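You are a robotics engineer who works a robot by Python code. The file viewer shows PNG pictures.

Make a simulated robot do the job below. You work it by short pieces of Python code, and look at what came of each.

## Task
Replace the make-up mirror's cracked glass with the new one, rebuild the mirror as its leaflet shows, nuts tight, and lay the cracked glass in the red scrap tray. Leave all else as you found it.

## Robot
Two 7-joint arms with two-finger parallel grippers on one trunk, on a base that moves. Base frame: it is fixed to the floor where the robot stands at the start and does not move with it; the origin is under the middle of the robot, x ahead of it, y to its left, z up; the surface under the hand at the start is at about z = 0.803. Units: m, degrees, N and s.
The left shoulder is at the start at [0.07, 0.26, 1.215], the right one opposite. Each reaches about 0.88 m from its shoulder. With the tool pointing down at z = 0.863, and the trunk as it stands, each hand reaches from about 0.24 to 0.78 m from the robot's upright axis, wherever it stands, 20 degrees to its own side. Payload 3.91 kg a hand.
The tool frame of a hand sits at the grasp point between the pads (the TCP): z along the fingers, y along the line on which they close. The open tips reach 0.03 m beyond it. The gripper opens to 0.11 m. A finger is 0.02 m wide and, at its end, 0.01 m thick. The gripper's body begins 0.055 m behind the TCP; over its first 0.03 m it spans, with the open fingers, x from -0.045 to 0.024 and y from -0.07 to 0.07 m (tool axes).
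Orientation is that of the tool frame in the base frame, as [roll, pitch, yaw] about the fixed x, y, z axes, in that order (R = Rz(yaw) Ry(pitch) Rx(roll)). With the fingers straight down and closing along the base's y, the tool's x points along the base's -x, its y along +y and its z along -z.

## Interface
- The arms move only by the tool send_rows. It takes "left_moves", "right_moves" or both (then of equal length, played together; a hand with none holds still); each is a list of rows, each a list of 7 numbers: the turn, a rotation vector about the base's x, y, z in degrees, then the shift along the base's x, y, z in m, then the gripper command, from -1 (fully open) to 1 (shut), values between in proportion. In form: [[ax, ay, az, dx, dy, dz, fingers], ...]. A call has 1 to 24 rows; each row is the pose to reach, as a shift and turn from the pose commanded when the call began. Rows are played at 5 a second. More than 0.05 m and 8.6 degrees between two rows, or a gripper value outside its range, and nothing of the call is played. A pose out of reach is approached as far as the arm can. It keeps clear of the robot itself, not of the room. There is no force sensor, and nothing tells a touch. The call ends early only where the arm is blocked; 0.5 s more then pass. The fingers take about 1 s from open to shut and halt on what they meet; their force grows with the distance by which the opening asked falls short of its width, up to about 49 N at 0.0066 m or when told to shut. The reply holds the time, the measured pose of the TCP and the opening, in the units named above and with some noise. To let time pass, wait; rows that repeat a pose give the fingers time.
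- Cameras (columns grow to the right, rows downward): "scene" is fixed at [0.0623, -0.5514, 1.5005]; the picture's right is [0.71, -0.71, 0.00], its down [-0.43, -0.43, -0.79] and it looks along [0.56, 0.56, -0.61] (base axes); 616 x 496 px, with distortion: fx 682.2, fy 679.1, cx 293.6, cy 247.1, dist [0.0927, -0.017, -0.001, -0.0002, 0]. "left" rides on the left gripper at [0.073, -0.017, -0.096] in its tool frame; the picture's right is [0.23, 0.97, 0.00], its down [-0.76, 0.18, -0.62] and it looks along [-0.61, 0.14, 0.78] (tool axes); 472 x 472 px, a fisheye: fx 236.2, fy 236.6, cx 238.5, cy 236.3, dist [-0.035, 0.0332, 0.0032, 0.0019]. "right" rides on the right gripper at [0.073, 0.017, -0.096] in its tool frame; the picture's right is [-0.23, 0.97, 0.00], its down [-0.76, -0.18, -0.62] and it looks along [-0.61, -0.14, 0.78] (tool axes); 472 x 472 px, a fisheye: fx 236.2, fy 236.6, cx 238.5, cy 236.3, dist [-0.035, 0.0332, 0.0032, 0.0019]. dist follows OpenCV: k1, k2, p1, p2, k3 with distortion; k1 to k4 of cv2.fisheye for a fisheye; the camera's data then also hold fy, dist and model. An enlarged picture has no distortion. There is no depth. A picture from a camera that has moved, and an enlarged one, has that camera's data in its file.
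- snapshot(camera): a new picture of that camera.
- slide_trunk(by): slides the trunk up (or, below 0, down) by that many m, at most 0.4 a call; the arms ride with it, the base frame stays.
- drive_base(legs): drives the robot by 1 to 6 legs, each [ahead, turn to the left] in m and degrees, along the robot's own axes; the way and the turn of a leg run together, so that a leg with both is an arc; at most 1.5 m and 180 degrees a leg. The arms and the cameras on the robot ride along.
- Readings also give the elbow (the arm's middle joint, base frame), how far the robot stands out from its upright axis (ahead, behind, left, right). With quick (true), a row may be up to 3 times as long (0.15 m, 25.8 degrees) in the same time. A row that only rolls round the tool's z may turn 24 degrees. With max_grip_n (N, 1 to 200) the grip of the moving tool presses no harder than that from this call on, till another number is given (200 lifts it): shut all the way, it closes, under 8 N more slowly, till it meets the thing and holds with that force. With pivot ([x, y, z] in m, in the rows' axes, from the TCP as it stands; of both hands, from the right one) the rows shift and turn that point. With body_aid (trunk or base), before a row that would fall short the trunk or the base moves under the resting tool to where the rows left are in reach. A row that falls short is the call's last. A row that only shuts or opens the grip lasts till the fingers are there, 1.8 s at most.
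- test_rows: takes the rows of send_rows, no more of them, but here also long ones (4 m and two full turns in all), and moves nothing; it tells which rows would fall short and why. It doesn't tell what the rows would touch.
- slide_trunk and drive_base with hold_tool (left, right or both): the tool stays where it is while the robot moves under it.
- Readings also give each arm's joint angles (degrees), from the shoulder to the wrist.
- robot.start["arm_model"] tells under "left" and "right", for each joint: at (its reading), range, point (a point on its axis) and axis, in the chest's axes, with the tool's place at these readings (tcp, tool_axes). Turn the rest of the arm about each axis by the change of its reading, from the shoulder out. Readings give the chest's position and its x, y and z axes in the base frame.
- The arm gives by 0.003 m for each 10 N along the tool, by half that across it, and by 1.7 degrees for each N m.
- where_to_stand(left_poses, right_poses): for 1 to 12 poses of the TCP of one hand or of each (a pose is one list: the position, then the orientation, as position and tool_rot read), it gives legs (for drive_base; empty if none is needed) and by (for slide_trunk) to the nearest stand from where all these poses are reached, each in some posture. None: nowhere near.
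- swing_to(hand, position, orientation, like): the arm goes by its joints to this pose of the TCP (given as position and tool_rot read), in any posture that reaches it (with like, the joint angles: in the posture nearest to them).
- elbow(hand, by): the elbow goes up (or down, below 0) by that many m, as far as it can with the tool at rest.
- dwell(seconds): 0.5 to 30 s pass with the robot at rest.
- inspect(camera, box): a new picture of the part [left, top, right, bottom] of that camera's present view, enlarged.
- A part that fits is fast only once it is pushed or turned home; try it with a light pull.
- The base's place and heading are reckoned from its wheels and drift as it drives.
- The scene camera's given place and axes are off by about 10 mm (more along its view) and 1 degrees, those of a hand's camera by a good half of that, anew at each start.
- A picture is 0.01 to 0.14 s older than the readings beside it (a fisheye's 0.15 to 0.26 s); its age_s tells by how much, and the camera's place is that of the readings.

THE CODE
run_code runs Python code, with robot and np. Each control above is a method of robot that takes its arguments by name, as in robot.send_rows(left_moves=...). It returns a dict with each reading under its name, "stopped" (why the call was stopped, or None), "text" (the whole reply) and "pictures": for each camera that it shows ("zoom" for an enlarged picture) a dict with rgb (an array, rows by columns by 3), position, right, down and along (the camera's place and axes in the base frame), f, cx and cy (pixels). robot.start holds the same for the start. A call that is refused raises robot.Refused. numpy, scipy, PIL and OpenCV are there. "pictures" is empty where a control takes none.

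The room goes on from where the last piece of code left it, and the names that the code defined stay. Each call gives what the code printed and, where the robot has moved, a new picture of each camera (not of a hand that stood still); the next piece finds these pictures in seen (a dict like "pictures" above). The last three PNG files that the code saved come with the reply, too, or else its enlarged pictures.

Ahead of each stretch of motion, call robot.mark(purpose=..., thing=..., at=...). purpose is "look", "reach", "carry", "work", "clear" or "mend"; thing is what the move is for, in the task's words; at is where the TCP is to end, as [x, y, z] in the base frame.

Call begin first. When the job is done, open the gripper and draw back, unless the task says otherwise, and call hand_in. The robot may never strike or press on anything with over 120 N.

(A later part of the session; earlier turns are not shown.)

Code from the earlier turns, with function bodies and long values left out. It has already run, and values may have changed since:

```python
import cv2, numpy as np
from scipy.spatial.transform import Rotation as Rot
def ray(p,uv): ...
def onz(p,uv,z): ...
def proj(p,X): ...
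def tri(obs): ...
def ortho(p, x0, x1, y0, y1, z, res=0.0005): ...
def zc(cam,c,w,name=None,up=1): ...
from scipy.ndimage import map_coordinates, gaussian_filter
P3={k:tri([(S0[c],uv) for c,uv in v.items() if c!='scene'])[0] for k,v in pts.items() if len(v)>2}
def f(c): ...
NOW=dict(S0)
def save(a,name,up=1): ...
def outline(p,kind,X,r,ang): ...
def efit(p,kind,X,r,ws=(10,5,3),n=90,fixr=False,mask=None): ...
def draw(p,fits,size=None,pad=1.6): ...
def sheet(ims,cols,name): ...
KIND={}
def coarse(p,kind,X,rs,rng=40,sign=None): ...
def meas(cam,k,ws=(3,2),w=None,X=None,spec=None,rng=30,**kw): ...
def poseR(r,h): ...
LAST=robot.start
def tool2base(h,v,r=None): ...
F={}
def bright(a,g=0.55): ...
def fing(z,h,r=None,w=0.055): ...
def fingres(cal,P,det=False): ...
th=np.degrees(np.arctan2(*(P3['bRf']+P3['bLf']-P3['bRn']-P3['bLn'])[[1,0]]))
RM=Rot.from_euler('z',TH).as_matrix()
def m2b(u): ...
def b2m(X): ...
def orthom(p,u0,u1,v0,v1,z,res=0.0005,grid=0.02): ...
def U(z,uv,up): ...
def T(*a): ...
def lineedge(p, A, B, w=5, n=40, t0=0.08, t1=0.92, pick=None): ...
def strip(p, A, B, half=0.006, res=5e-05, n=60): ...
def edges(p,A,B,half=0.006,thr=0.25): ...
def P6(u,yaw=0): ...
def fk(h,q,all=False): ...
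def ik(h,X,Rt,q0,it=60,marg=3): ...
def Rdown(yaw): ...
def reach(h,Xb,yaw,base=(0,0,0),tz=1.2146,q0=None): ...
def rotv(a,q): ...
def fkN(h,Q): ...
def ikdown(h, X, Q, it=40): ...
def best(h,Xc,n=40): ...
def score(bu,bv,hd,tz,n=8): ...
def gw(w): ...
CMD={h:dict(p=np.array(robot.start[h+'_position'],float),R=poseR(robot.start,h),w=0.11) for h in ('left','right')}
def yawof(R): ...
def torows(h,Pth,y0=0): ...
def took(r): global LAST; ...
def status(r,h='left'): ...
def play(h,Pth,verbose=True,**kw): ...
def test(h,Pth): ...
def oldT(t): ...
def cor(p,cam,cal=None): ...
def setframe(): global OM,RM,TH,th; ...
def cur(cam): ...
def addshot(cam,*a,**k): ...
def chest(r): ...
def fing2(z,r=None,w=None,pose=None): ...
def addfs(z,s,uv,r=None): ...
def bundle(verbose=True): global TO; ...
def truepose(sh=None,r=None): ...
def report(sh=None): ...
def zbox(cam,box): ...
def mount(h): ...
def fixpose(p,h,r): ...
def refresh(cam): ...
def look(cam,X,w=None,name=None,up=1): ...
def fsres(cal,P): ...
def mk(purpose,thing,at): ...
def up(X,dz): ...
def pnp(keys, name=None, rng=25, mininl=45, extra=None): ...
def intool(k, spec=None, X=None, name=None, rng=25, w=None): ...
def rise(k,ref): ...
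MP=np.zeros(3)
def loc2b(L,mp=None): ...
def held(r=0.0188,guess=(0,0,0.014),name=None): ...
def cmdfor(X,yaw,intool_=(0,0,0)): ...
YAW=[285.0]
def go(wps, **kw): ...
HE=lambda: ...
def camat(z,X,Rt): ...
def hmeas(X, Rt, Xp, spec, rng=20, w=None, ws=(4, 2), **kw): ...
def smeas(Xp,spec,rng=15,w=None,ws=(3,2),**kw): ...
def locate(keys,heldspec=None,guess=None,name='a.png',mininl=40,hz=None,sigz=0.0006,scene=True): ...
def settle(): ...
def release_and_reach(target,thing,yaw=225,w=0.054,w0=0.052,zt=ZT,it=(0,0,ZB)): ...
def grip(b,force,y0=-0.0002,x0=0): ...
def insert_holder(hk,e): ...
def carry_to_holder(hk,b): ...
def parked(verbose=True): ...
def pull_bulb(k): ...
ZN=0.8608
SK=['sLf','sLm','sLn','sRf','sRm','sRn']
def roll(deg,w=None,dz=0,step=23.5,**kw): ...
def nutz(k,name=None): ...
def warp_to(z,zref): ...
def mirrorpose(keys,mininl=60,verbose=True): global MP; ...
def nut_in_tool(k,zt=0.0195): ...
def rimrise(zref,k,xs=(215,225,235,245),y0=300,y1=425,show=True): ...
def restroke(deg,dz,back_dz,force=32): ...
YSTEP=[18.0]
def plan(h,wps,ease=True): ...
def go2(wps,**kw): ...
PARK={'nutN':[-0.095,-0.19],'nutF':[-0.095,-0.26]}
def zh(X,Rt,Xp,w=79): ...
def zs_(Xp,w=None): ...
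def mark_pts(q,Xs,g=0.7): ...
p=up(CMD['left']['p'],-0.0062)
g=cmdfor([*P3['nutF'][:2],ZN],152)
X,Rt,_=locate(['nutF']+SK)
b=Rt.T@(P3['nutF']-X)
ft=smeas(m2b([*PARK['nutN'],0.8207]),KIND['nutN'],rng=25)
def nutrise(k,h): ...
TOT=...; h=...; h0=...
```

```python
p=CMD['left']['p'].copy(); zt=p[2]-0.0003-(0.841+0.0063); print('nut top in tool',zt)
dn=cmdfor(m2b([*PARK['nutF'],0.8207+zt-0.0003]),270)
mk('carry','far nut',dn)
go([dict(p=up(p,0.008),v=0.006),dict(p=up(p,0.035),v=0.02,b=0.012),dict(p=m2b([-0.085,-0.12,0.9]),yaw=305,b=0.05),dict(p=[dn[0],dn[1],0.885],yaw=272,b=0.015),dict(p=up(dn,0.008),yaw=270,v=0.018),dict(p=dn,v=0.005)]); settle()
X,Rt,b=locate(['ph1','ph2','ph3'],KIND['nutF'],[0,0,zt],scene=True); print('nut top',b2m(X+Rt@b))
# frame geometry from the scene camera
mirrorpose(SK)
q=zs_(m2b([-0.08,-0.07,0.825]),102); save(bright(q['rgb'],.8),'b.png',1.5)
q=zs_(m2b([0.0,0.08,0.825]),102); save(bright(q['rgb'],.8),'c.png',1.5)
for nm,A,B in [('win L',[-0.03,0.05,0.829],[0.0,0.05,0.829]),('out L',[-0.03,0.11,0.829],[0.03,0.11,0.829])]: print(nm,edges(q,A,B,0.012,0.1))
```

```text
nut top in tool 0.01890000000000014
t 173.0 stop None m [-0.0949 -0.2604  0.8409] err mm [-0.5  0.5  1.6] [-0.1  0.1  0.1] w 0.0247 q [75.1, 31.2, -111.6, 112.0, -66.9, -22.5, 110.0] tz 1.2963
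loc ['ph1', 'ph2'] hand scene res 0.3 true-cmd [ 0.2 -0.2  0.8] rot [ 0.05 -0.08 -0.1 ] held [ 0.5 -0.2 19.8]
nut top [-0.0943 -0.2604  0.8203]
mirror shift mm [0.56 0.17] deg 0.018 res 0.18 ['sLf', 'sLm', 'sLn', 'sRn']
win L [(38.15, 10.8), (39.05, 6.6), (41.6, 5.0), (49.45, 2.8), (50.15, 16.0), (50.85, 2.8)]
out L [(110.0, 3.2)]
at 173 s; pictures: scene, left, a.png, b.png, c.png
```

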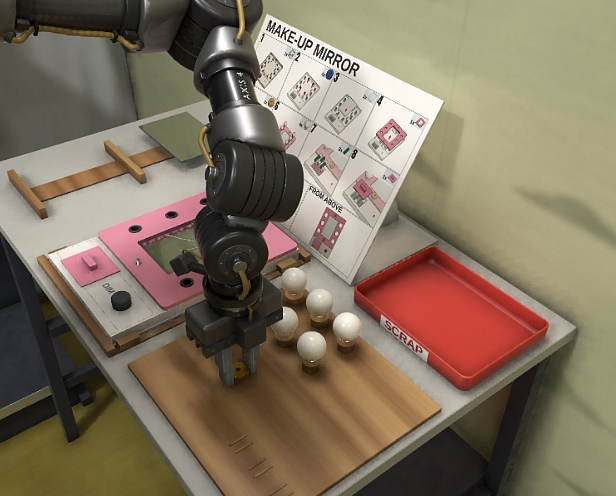

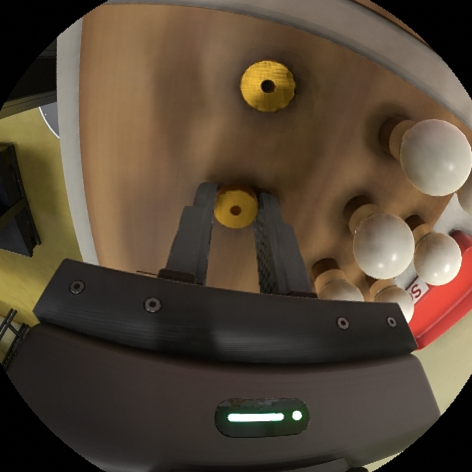

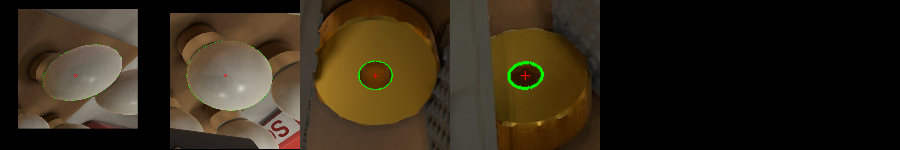

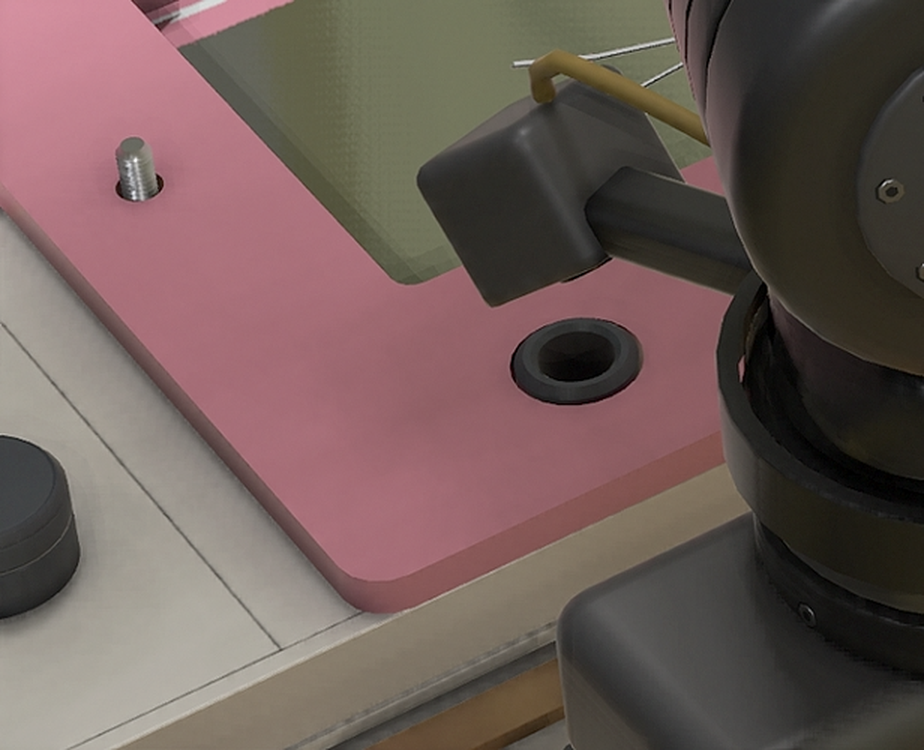

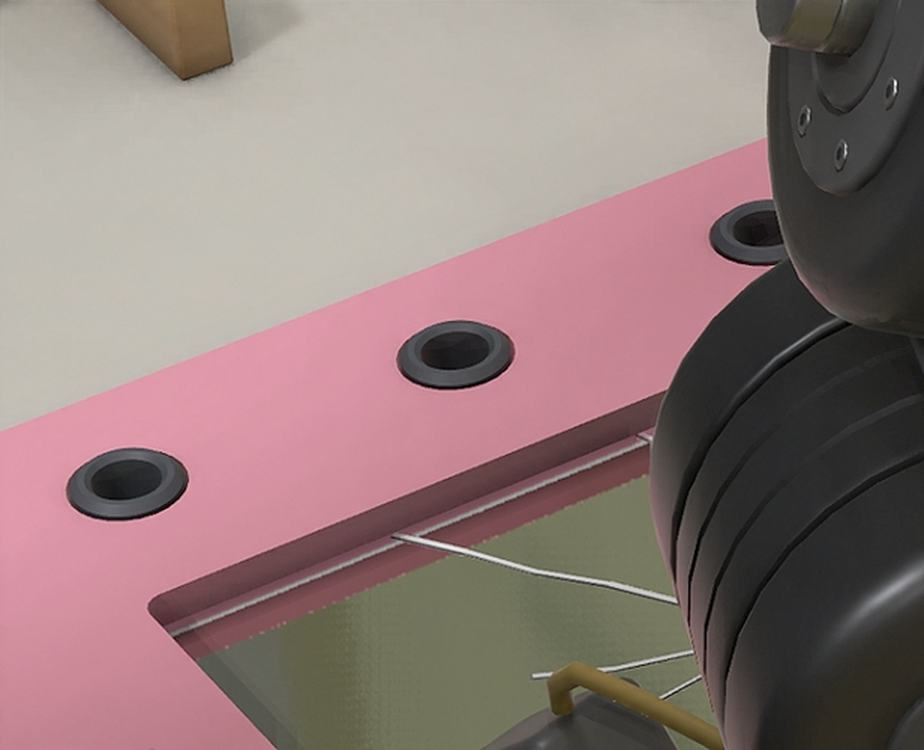

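```python
p=CMD['left']['p'].copy()
mk('clear','far nut',p); play('left',np.array([[*p,0,0.040]]),verbose=False)
BIAS=np.array([-0.0009,0.0010,0.0])
FG=np.array([0,0.080,0.8536])
g=cmdfor(loc2b(FG),180)
mk('reach','frame',g)
go([dict(p=[p[0],p[1],0.89],v=0.025,b=0.015),dict(p=m2b([-0.085,-0.12,0.9]),yaw=240,w=0.06,b=0.05),dict(p=[g[0],g[1],0.885],yaw=181,w=0.078,b=0.012),dict(p=up(g,0.008),yaw=180,v=0.015),dict(p=g,v=0.005)]); settle()
mirrorpose(SK)
X,Rt,_=locate(SK); print('TCP in mirror',b2m(X)-[*MP[:2],0])
q=zs_(m2b([0.0,0.08,0.835]),80); save(bright(q['rgb'],.8),'c.png',1.5)
q=zh(X,Rt,m2b([0.0,0.08,0.83]),150); save(bright(q['rgb'],.8),'b.png',2)
```

```text
t 177.6 stop None m [0.0017 0.078  0.8541] err mm [ 0.1 -1.2  0.5] [ 0.1 -0.   0. ] w 0.0777 q [75.2, 83.0, -114.6, 106.5, -52.2, -12.2, -38.8] tz 1.2967
mirror shift mm [0.57 0.11] deg -0.028 res 0.13 ['sLf', 'sLm', 'sLn', 'sRf', 'sRm', 'sRn']
loc ['sLm', 'sLn', 'sRm', 'sRn']   res 0.7 true-cmd [-0.6  0.1  0.1] rot [-0.03 -0.01  0.07] held None
TCP in mirror [0.0002 0.0792 0.8537]
at 178 s; pictures: scene, left, a.png, c.png, b.png
```

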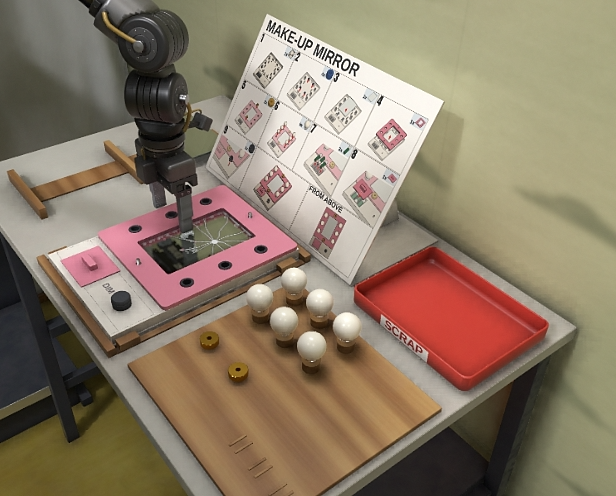

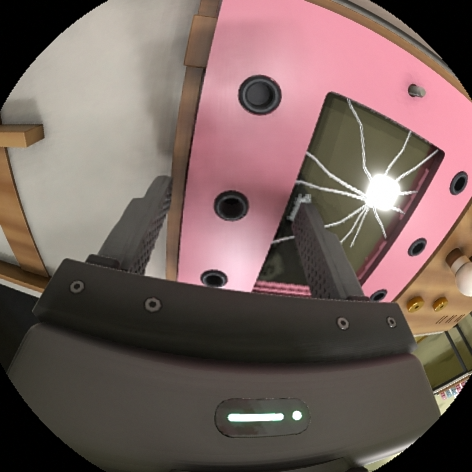

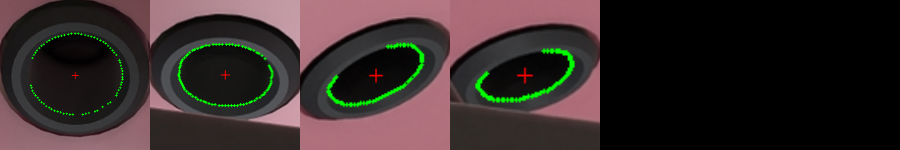

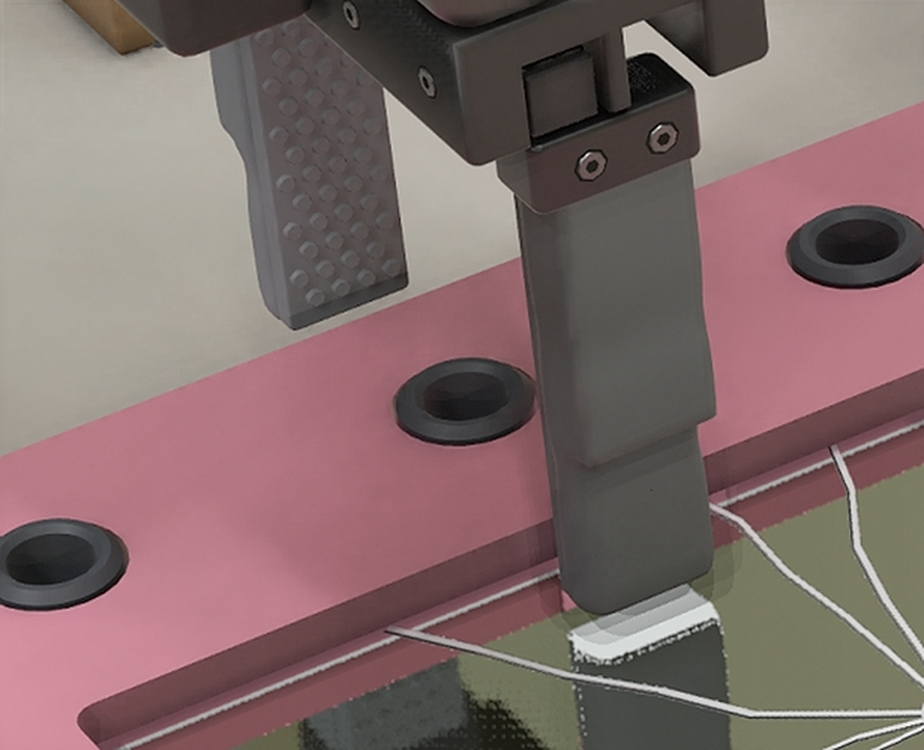

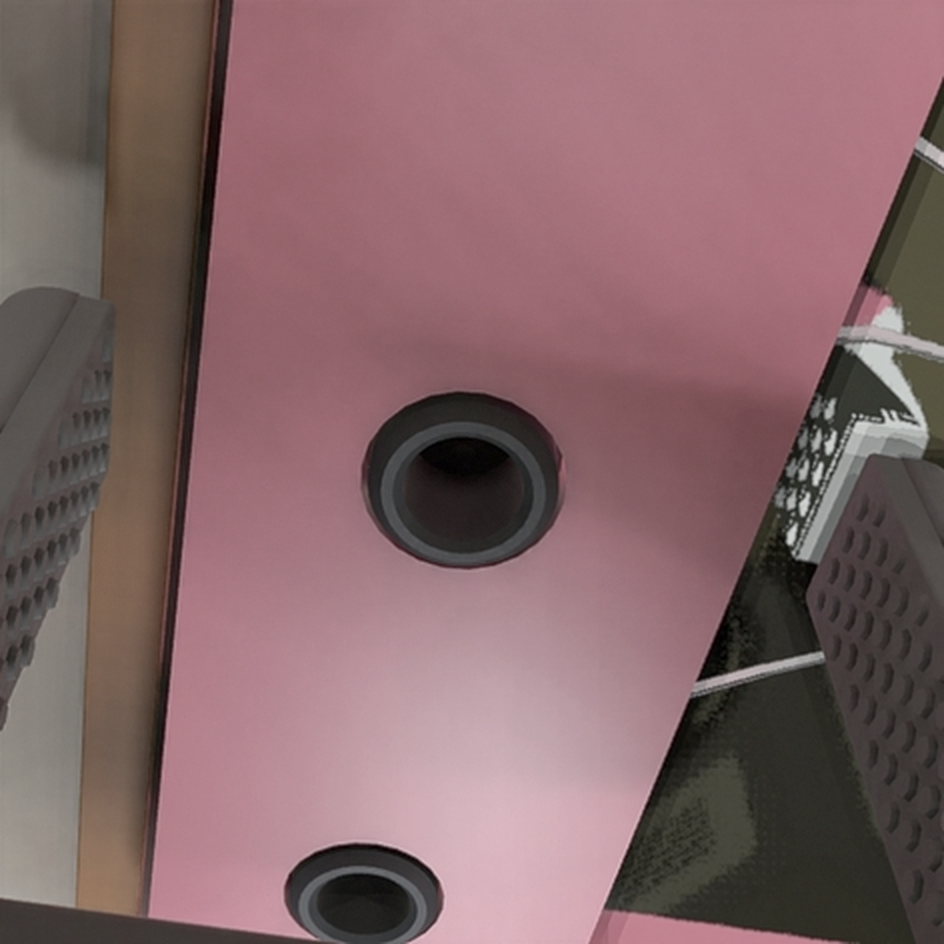

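```python
g=CMD['left']['p']+RM@[0,0.0007,-0.0006]
mk('reach','frame',g)
play('left',np.array([[*g,0,0.068],[*g,0,0.0]]),max_grip_n=50); settle()
XG,RG,_=locate(SK); print('TCP in mirror',b2m(XG)-[*MP[:2],0]); CMD_FRAME=g.copy()
mk('carry','frame',up(g,0.03))
go([dict(p=up(g,0.012),v=0.004),dict(p=up(g,0.03),v=0.01)]); settle()
q=zs_(m2b([0.0,0.0,0.84]),230); save(bright(q['rgb'],.8),'c.png',1.5)
```

```text
t 178.9 stop None m [0.0012 0.08   0.8525] err mm [-0.2  0.1 -0.5] [ 0.1 -0.   0. ] w 0.0594 q [75.1, 83.1, -114.6, 106.5, -52.1, -12.2, -38.9] tz 1.2967
loc ['sLm', 'sLn', 'sRm', 'sRn']   res 0.6 true-cmd [-1.   0.   0.2] rot [-0.03 -0.    0.1 ] held None
TCP in mirror [-0.0002  0.0798  0.8532]
t 180.5 stop None m [0.0009 0.0809 0.8825] err mm [-0.3  1.1 -0.5] [ 0.4 -0.2  0.1] w 0.0594 q [78.2, 85.6, -111.5, 109.7, -58.7, -11.8, -37.4] tz 1.2967
at 181 s; pictures: scene, left, a.png, c.png
```

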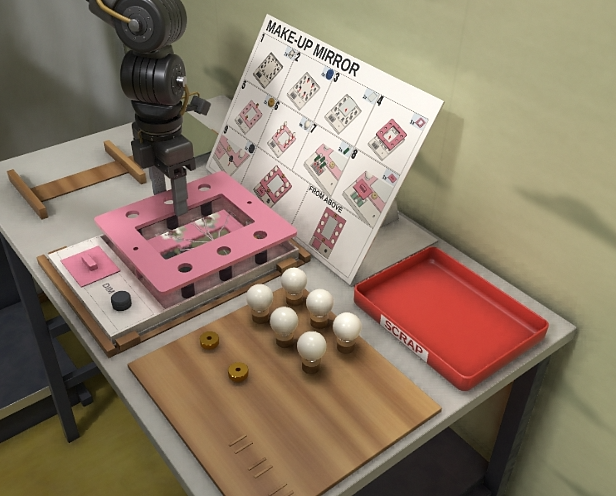

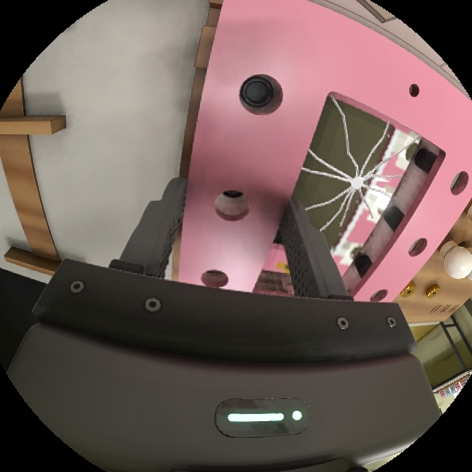

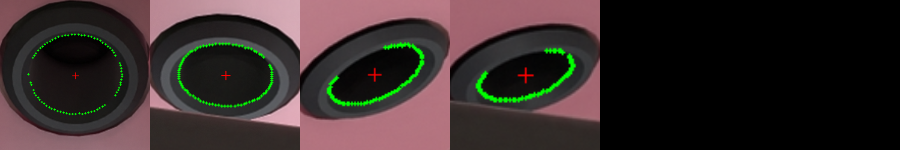

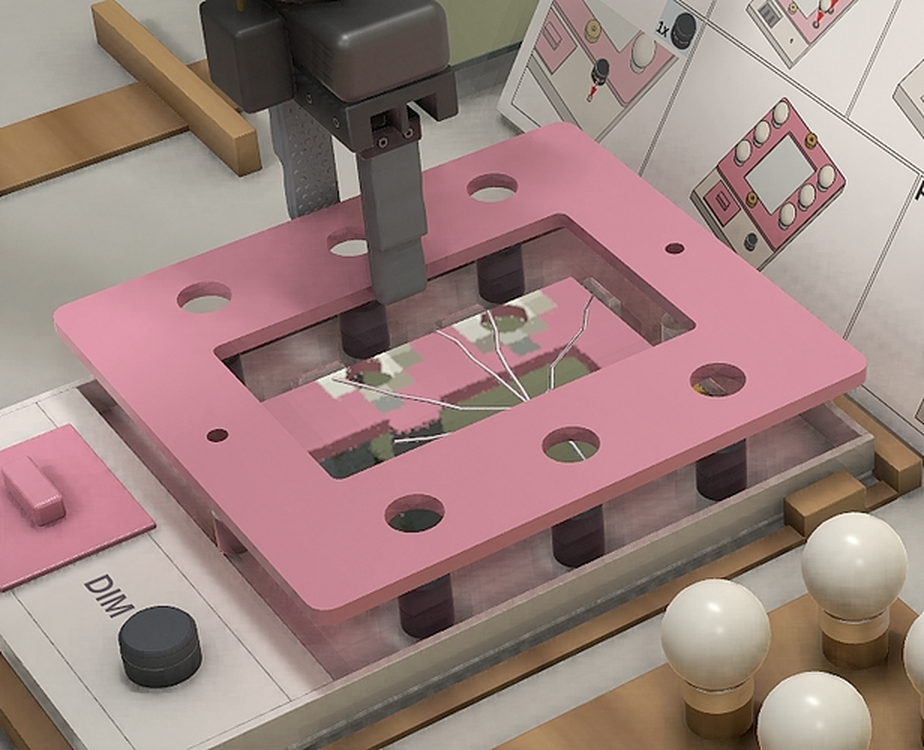

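```python
p=CMD['left']['p'].copy(); FR=CMD_FRAME+RM@[-0.067,0.309,0]
wps=[dict(p=up(FR,0.033),v=0.035,b=0.015),dict(p=up(FR,0.006),v=0.01)]
go(wps,dry=True)
mk('carry','frame',FR); go(wps); settle()
q=zs_(m2b([-0.067,0.3,0.825]),200); save(bright(q['rgb'],.8),'b.png',1.5)
q=zs_(m2b([0,0,0.82]),200); save(bright(q['rgb'],.8),'c.png',1.5)
```

```text
14 rows
every row is in reach
t 183.8 stop None m [-0.0655  0.3885  0.8602] err mm [ 0.  -0.4  1.2] [ 0.3 -0.1  0.1] w 0.0594 q [79.8, 105.1, -130.7, 73.6, -41.1, 15.0, -84.2] tz 1.2913
at 184 s; pictures: scene, left, b.png, c.png
```

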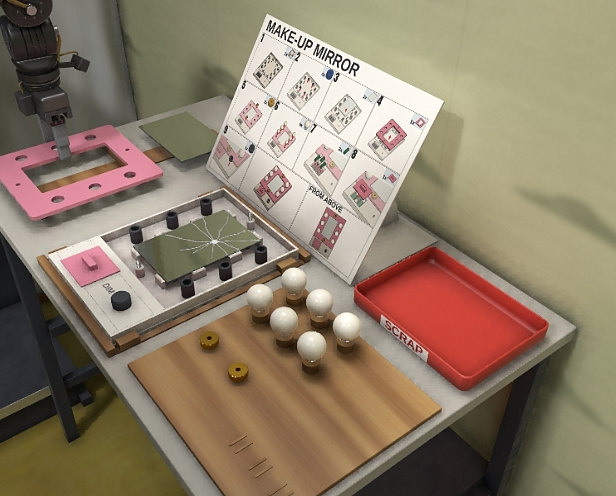

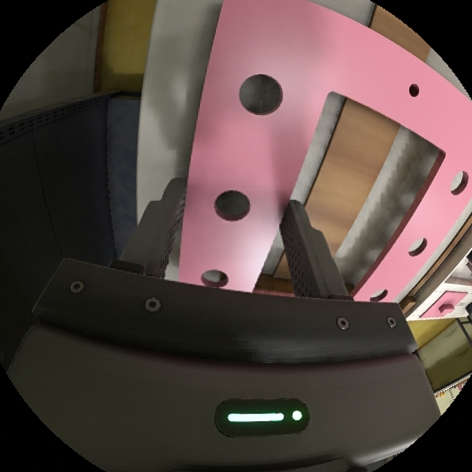

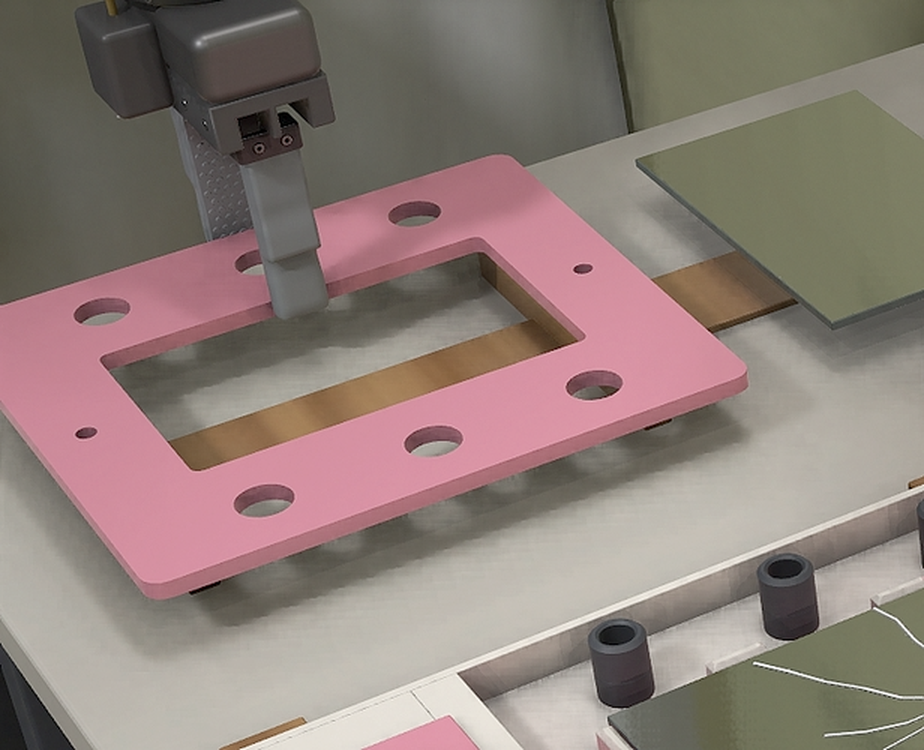

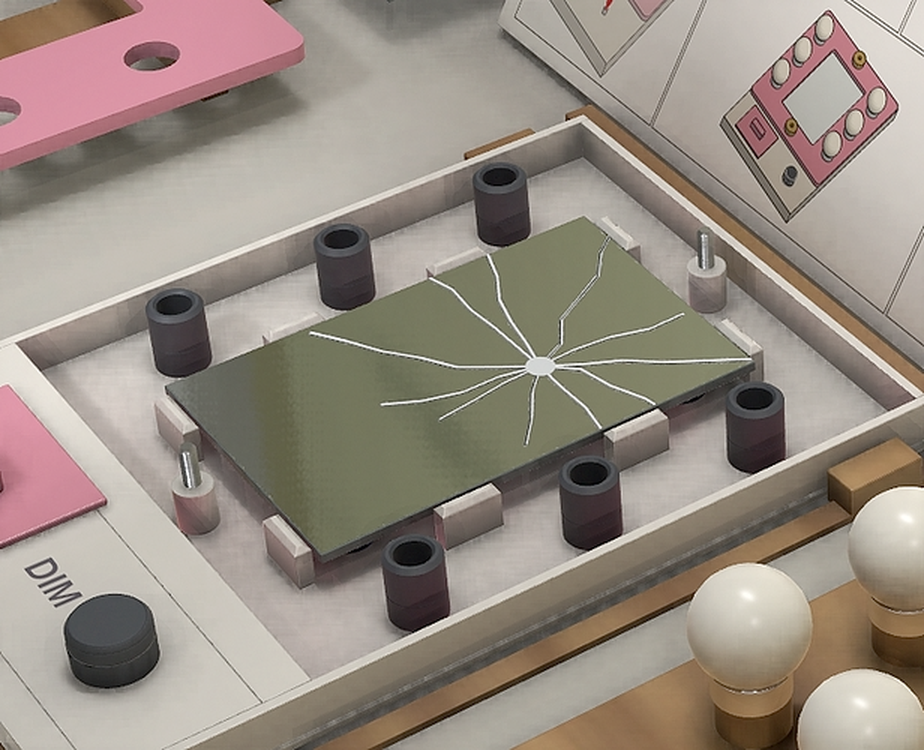

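```python
mk('carry','frame',FR); go([dict(p=up(FR,-0.0002),v=0.0032)],ease=False); settle()
mirrorpose(SK)
GZ={}
for nm,c in dict(nl=[-0.06,0.04,0.82],nr=[-0.06,-0.04,0.82],fl=[0.06,0.04,0.82],fr=[0.06,-0.04,0.82],ml=[0,0.055,0.82],mr=[0,-0.055,0.82]).items(): GZ[nm]=zs_(m2b(c),90)
save(bright(GZ['nr']['rgb'],.8),'a.png',1.7); save(bright(GZ['fl']['rgb'],.8),'b.png',1.7); save(bright(GZ['fr']['rgb'],.8),'c.png',1.7)
for z in (0.820,0.821,0.822):
    print(z,'near',edges(GZ['nr'],[-0.085,-0.02,z],[-0.085,0.0,z],0.008,.1),'\n far',edges(GZ['fl'],[0.085,0.0,z],[0.085,0.02,z],0.008,.1),'\n left',edges(GZ['fl'],[0.06,0.0545,z],[0.08,0.0545,z],0.008,.1),'\n right',edges(GZ['nr'],[-0.08,-0.0545,z],[-0.072,-0.0545,z],0.008,.1))
```

```text
t 184.5 stop None m [-0.0663  0.3895  0.8549] err mm [-0.7  0.7  2.1] [0.  0.1 0.1] w 0.0594 q [80.4, 104.3, -133.0, 72.7, -39.4, 15.9, -83.6] tz 1.2914
mirror shift mm [0.56 0.15] deg -0.026 res 0.11000000000000001 ['sLf', 'sLm', 'sLn', 'sRf', 'sRm', 'sRn']
0.82 near [(-83.3, 1.0), (-83.6, 1.7), (-84.1, 7.3), (-84.45, 3.3), (-85.35, 0.9), (-85.75, 5.4), (-88.25, 0.8), (-89.0, 3.4), (-90.45, 2.0), (-92.7, 2.2)] 
 far [(85.45, 9.5), (85.0, 2.7), (84.65, 1.1)] 
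 left [(54.45, 1.7), (55.15, 9.9), (55.8, 2.4)] 
 right [(-59.85, 2.6), (-58.7, 1.8), (-58.15, 9.0), (-57.6, 1.9), (-54.4, 8.4), (-53.9, 3.9), (-53.5, 2.7)]
0.821 near [(-83.75, 1.0), (-84.05, 1.7), (-84.55, 7.2), (-84.9, 3.3), (-85.8, 0.9), (-86.25, 5.5), (-88.7, 0.8), (-89.45, 3.4), (-90.9, 2.0), (-92.75, 1.7)] 
 far [(84.75, 8.3), (84.3, 2.6), (83.95, 1.0)] 
 left [(53.25, 1.8), (53.9, 10.9), (54.6, 2.5)] 
 right [(-60.9, 3.1), (-59.75, 1.8), (-59.2, 9.4), (-58.7, 2.0), (-55.45, 8.6), (-54.95, 4.0), (-54.55, 2.8)]
0.822 near [(-84.55, 1.7), (-85.05, 7.3), (-85.4, 3.4), (-86.3, 0.9), (-86.7, 5.7), (-89.15, 0.8), (-89.9, 3.4), (-90.95, 0.7), (-91.35, 1.9), (-92.75, 1.0)] 
 far [(84.0, 7.6), (83.6, 2.8), (83.25, 1.0)] 
 left [(52.0, 1.9), (52.65, 11.5), (53.35, 2.5)] 
 right [(-61.95, 3.5), (-60.8, 1.8), (-60.25, 9.7), (-59.75, 2.1), (-56.5, 8.6), (-56.05, 4.0), (-55.6, 2.7)]
at 184 s; pictures: scene, left, a.png, b.png, c.png
```

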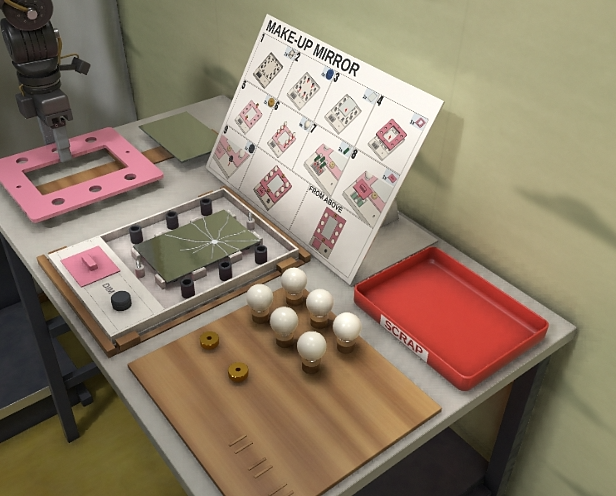

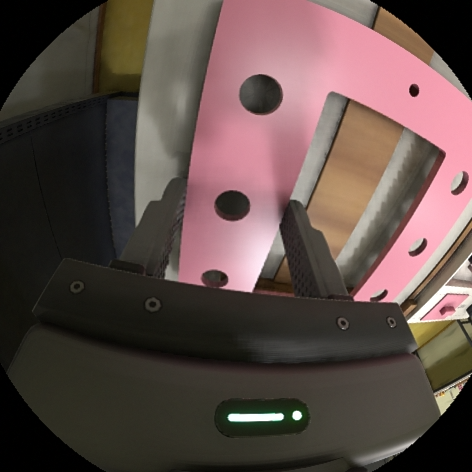

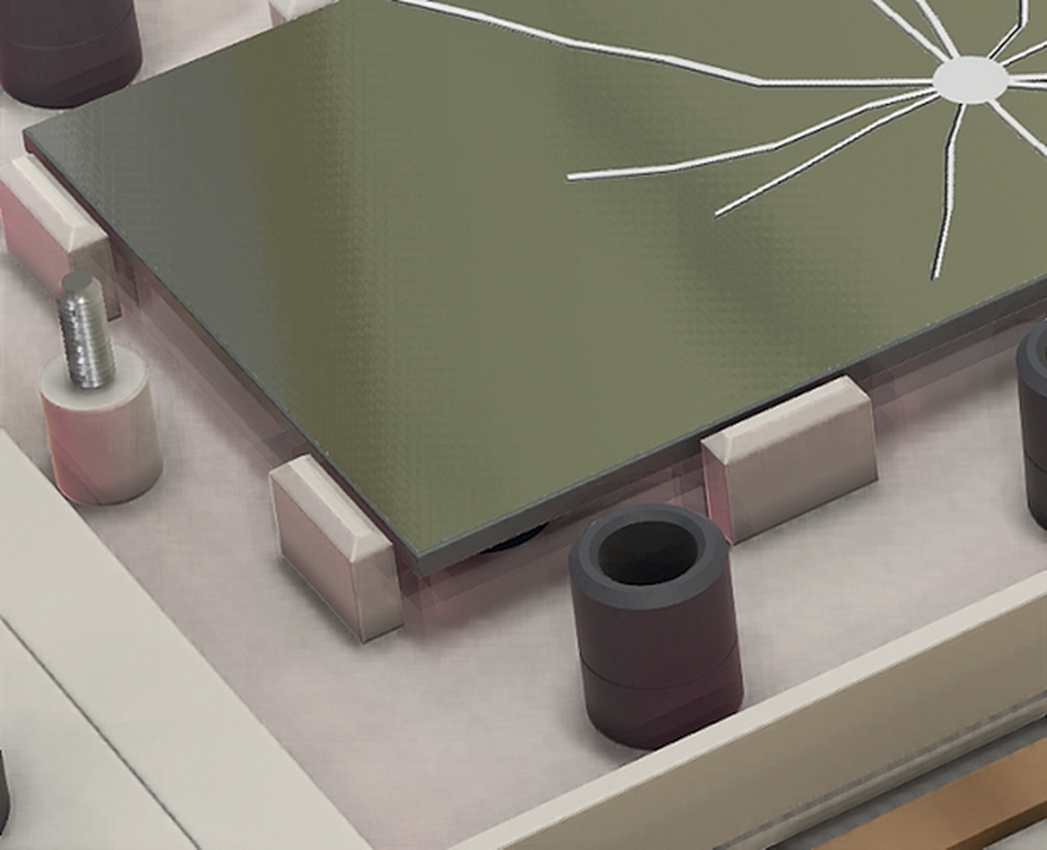

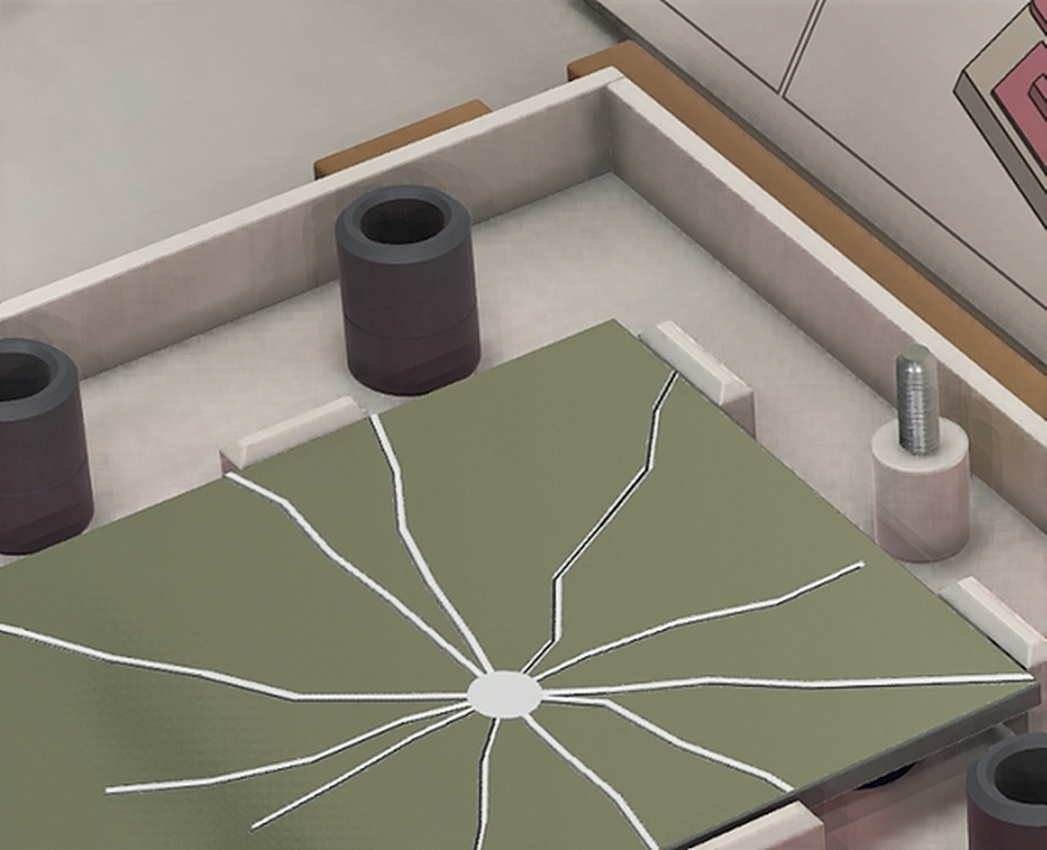

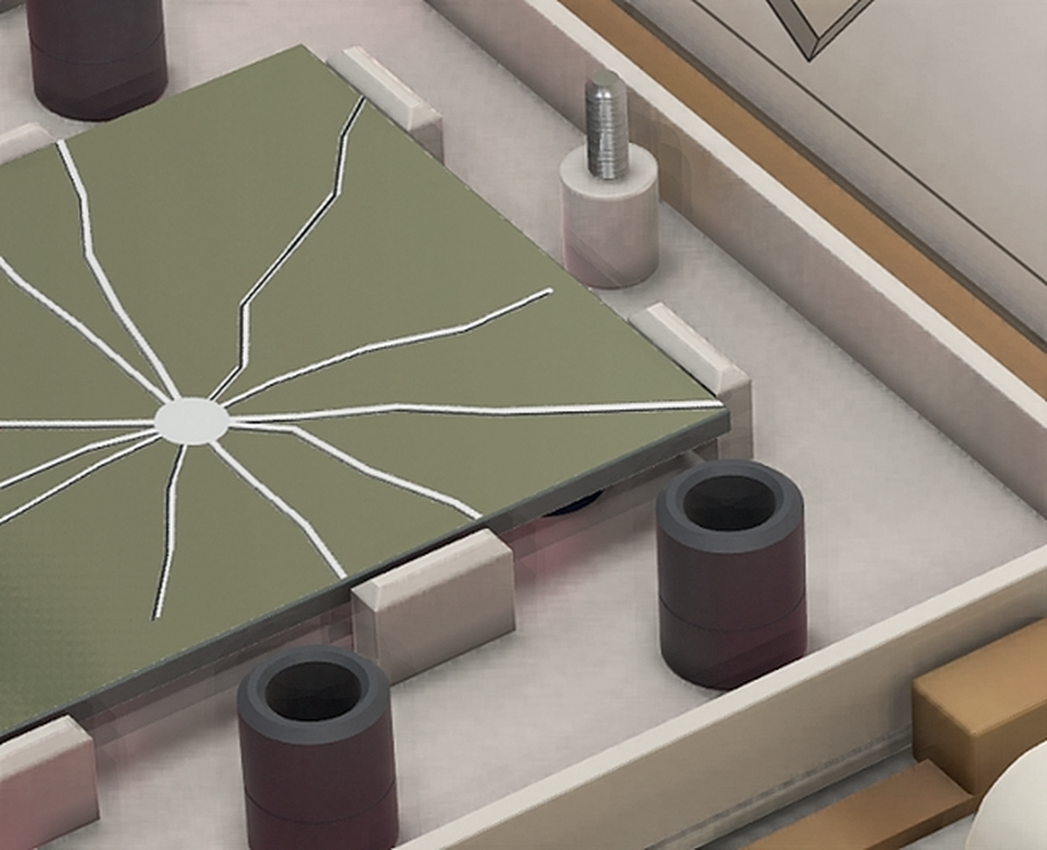

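```python
def playP(poses,verbose=True,**kw):
    h='left'
    for idx in np.array_split(np.arange(len(poses)),int(np.ceil(len(poses)/24))):
        p0,R0=CMD[h]['p'],CMD[h]['R']
        rows=[[*[float(a) for a in np.degrees(Rot.from_matrix(poses[i][1]@R0.T).as_rotvec())],*[float(a) for a in poses[i][0]-p0],gw(poses[i][2])] for i in idx]
        r=robot.send_rows(left_moves=rows,**kw); took(r)
        if r['stopped']:
            print('STOPPED',r['text']); CMD[h].update(p=np.array(r[h+'_position'],float),R=poseR(r,h),w=poses[idx[-1]][2]); raise RuntimeError('stopped')
        CMD[h].update(p=np.array(poses[idx[-1]][0],float),R=poses[idx[-1]][1],w=poses[idx[-1]][2])
    if verbose: status(r)
    return r
def Rt_(yaw,tilt): return Rdown(th+yaw)@Rot.from_euler('x',tilt,degrees=True).as_matrix()
def goT(wps,tilt0,tilt1,**kw):
    # like go, with a tilt about the tool's x blended in over the later part of the way
    w2=[]
    for w in wps:
        w=dict(w)
        if 'yaw' in w: w['dyaw']=w.pop('yaw')-YAW[0]
        w2.append(w)
    Pth=plan('left',w2); n=len(Pth); t=np.clip((np.arange(1,n+1)/n-0.25)/0.5,0,1)
    r=playP([(P[:3],Rt_(YAW[0]+P[3],tilt0+(tilt1-tilt0)*a),P[4]) for P,a in zip(Pth,t)],**kw); YAW[0]+=Pth[-1,3]; return r
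print(YAW,(Rt_(180,0)@[0,1,0])@RM,(Rt_(180,4)@[0,0.055,0.03])@RM,(Rt_(180,4)@[0,-0.055,0.03])@RM)
ZG=0.8202; GC=np.array([0.0006,0.0003]); HW=0.0547   # cracked glass: top, centre, half width
tipA=np.array([0,0.0551,0.03])                      # tool +y finger = right side
A_h=m2b([GC[0],GC[1]-HW-0.002,ZG+0.004])
hov=A_h-Rt_(180,4)@tipA-RM@np.array([-0.0008,0.0003,0]); print(b2m(hov))
p=CMD['left']['p'].copy()
mk('clear','frame',p); play('left',np.array([[*p,0,0.078]]),verbose=False)
mk('reach','cracked glass',hov)
goT([dict(p=up(p,0.035),v=0.02,b=0.015),dict(p=[hov[0],hov[1],0.89],w=0.11,b=0.015),dict(p=hov,v=0.012)],0,4); settle()
BIAS=np.array([-0.0008,0.0003,0.0])
X,Rt,_=locate(SK); print('tip A',b2m(X+Rt@tipA),'tip B',b2m(X+Rt@(tipA*[1,-1,1])))
qa=zh(X,Rt,m2b([0.005,-0.055,ZG]),79); qb=zh(X,Rt,m2b([0.005,0.055,ZG]),79)
sheet([bright(qb['rgb'],.7),bright(qa['rgb'],.7)],2,'b.png')
save(bright(zs_(m2b([0,0,0.83]),130)['rgb'],.8),'c.png',1.5)
```

```text
[np.float64(180.0)] [-0. -1.  0.] [-0.     -0.0528 -0.0338] [ 0.      0.057  -0.0261]
[ 0.0014 -0.0038  0.858 ]
t 188.5 stop None m [ 0.003  -0.0048  0.859 ] err mm [ 1.4 -1.2  1. ] [-0.1 -0.1 -0.2] w 0.1092 q [80.1, 70.2, -116.8, 111.0, -60.5, -16.8, -20.8] tz 1.2929
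loc ['sLf', 'sLm', 'sRf', 'sRm', 'sRn']   res 0.3 true-cmd [-0.3 -0.1  0.5] rot [-0.11  0.   -0.21] held None
tip A [ 0.0009 -0.0569  0.8248] tip B [0.0013 0.0531 0.8323]
at 188 s; pictures: scene, left, a.png, b.png, c.png
```

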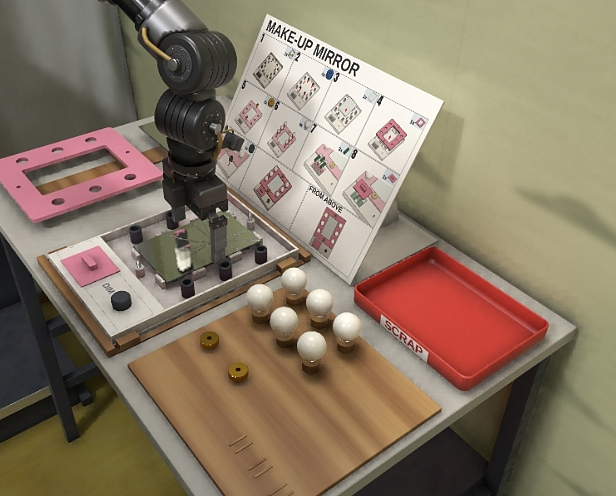

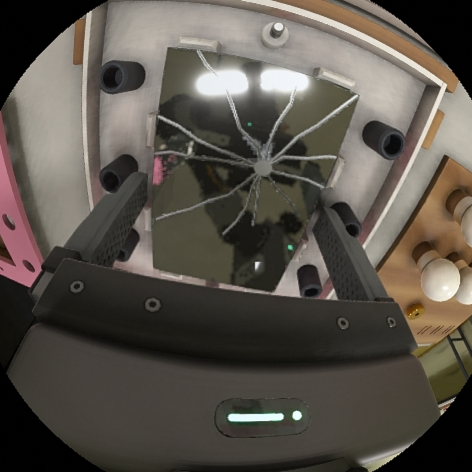

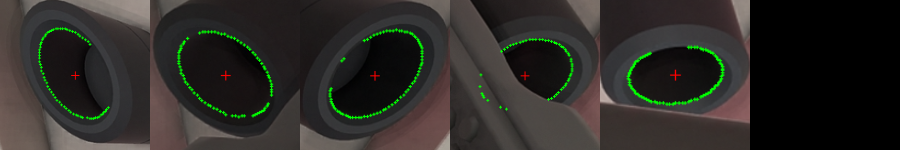

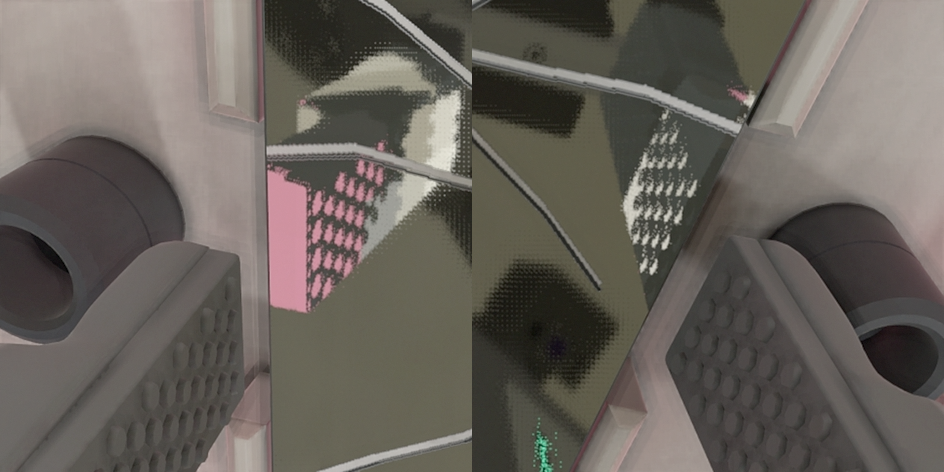

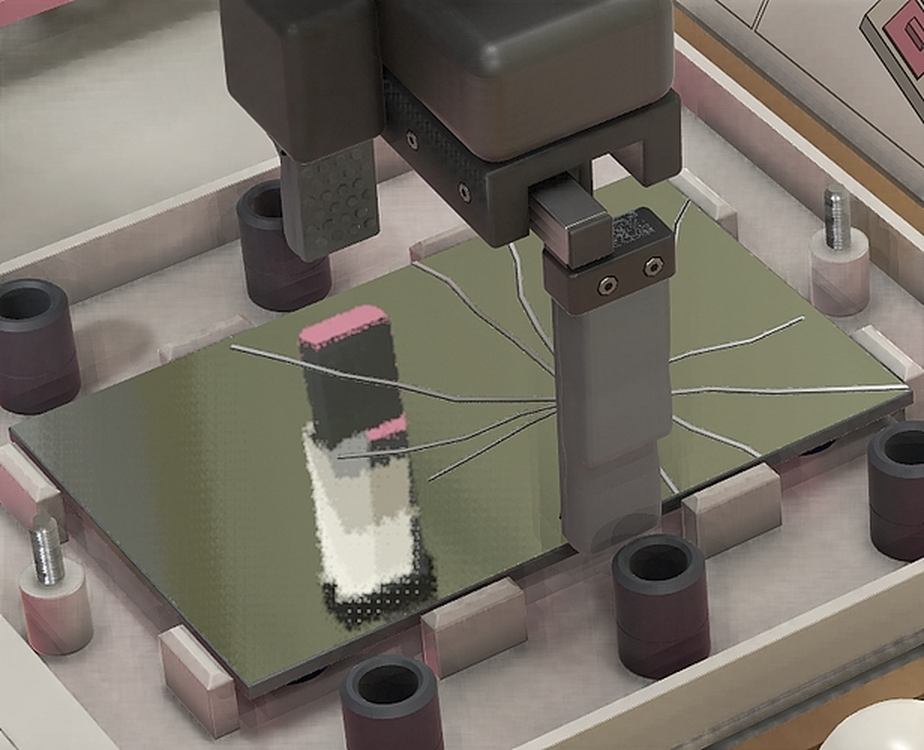

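```python
def reproj_like(zref):
    # the hand camera's present view, resampled like an earlier enlarged picture
    c=np.array([236,236.]); n=np.r_[(c-[zref['cx'],zref['cy']])/zref['f'],1]
    b=dict(NOW['left']); b.update(position=np.zeros(3),right=np.array([1.,0,0]),down=np.array([0,1.,0]),along=np.array([0,0,1.]))
    u=proj(b,n); w=79
    z=robot.inspect(camera='left',box=[int(round(a)) for a in (u[0]-w/2,u[1]-w/2,u[0]+w/2,u[1]+w/2)])['pictures']['zoom']
    return warp_to(z,zref)
def fingershift(show=True):
    out=[];ims=[]
    for zref,box in ((F['l-'],(150,260,280,400)),(F['l+'],(170,170,300,330))):
        A=cv2.cvtColor(zref['rgb'],cv2.COLOR_RGB2GRAY).astype(np.float32); Bc=reproj_like(zref); B=cv2.cvtColor(Bc,cv2.COLOR_RGB2GRAY).astype(np.float32)
        def gm(I):
            I=np.log(gaussian_filter(I,1)+5); gy,gx=np.gradient(I); return np.minimum(np.hypot(gx,gy),0.03).astype(np.float32)
        x0,y0,x1,y1=box; m=25; Rr=cv2.matchTemplate(gm(B)[y0-m:y1+m,x0-m:x1+m],gm(A)[y0:y1,x0:x1],cv2.TM_CCOEFF_NORMED)
        Rr=cv2.resize(Rr,None,fx=5,fy=5,interpolation=cv2.INTER_CUBIC); j=np.unravel_index(Rr.argmax(),Rr.shape); d=(np.array(j[::-1])+.5)/5-.5-m
        t,M=HE(); s=-1 if zref is F['l-'] else 1; q=camat(zref,np.zeros(3),np.eye(3)); P0=np.array([0,s*0.056,0.015]); J=(proj(q,P0+[0,0.001,0])-proj(q,P0))
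        out.append((float(d@J/(J@J)),d.round(1),round(float(Rr.max()),2))); ims+= [bright(zref['rgb']),bright(Bc)]
    print('finger shifts mm',out,'opening',110.2+out[1][0]-out[0][0])
    if show: sheet(ims,4,'a.png')
fingershift()
for u0,u1 in ((0.055,0.08),(0.0,0.02),(-0.02,-0.005)):
    qa=zh(X,Rt,m2b([(u0+u1)/2,-0.055,ZG]),79); qb=zh(X,Rt,m2b([(u0+u1)/2,0.055,ZG]),79)
    print(u0,u1,'L',edges(qb,[u0,0.055,ZG],[u1,0.055,ZG],0.003,.2),'R',edges(qa,[u0,-0.0545,ZG],[u1,-0.0545,ZG],0.003,.2))
q=zh(X,Rt,m2b([0.085,0.0,ZG]),79); print('far',edges(q,[0.085,-0.02,ZG],[0.085,0.02,ZG],0.003,.2))
q=zh(X,Rt,m2b([-0.085,0.0,ZG]),79); print('near',edges(q,[-0.085,-0.02,ZG],[-0.085,0.02,ZG],0.004,.2))
for zt in (0.818,0.820):
  q=zh(X,Rt,m2b([0.037,0.057,ZG]),79); print('tab L',zt,edges(q,[0.03,0.057,zt],[0.045,0.057,zt],0.006,.1))
save(bright(q['rgb'],.8),'b.png',2)
```

```text
finger shifts mm [(0.39953807036520816, array([4. , 1.2]), 0.59), (-0.35934148145870637, array([-3.2, -0.2]), 0.7)] opening 109.44112044817608
0.055 0.08 L [(54.9, 21.6)] R [(-54.7, 17.8)]
0.0 0.02 L [(54.6, 24.0), (54.9, 11.7)] R [(-54.55, 2.8), (-52.6, 12.1), (-52.05, 11.7)]
-0.02 -0.005 L [(54.7, 4.1), (54.95, 5.4), (56.35, 3.8), (56.95, 1.8), (57.25, 2.0)] R [(-56.55, 2.2), (-55.55, 1.7), (-54.65, 4.4), (-54.4, 5.7)]
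far [(86.7, 3.5), (85.35, 11.5), (85.05, 7.1)]
near [(-84.3, 11.6)]
tab L 0.818 [(52.0, 0.9), (52.25, 0.8), (54.05, 1.2), (54.35, 1.0), (54.65, 1.5), (55.35, 5.6), (55.75, 5.3), (56.05, 3.1), (56.4, 6.8), (57.0, 4.6), (57.65, 1.8), (58.7, 1.3), (59.2, 3.7), (59.8, 0.8), (61.35, 3.1), (62.2, 1.5), (62.45, 4.4)]
tab L 0.82 [(51.3, 1.0), (51.55, 0.8), (53.3, 1.1), (53.6, 0.9), (53.95, 1.6), (54.2, 0.8), (54.6, 5.7), (55.0, 5.6), (55.3, 3.4), (55.65, 7.5), (56.25, 5.2), (56.85, 1.9), (57.9, 1.5), (58.4, 4.1), (59.0, 0.8), (60.55, 3.5), (61.35, 1.6), (61.6, 5.0), (62.85, 1.4)]
at 188 s; pictures: a.png, b.png
```

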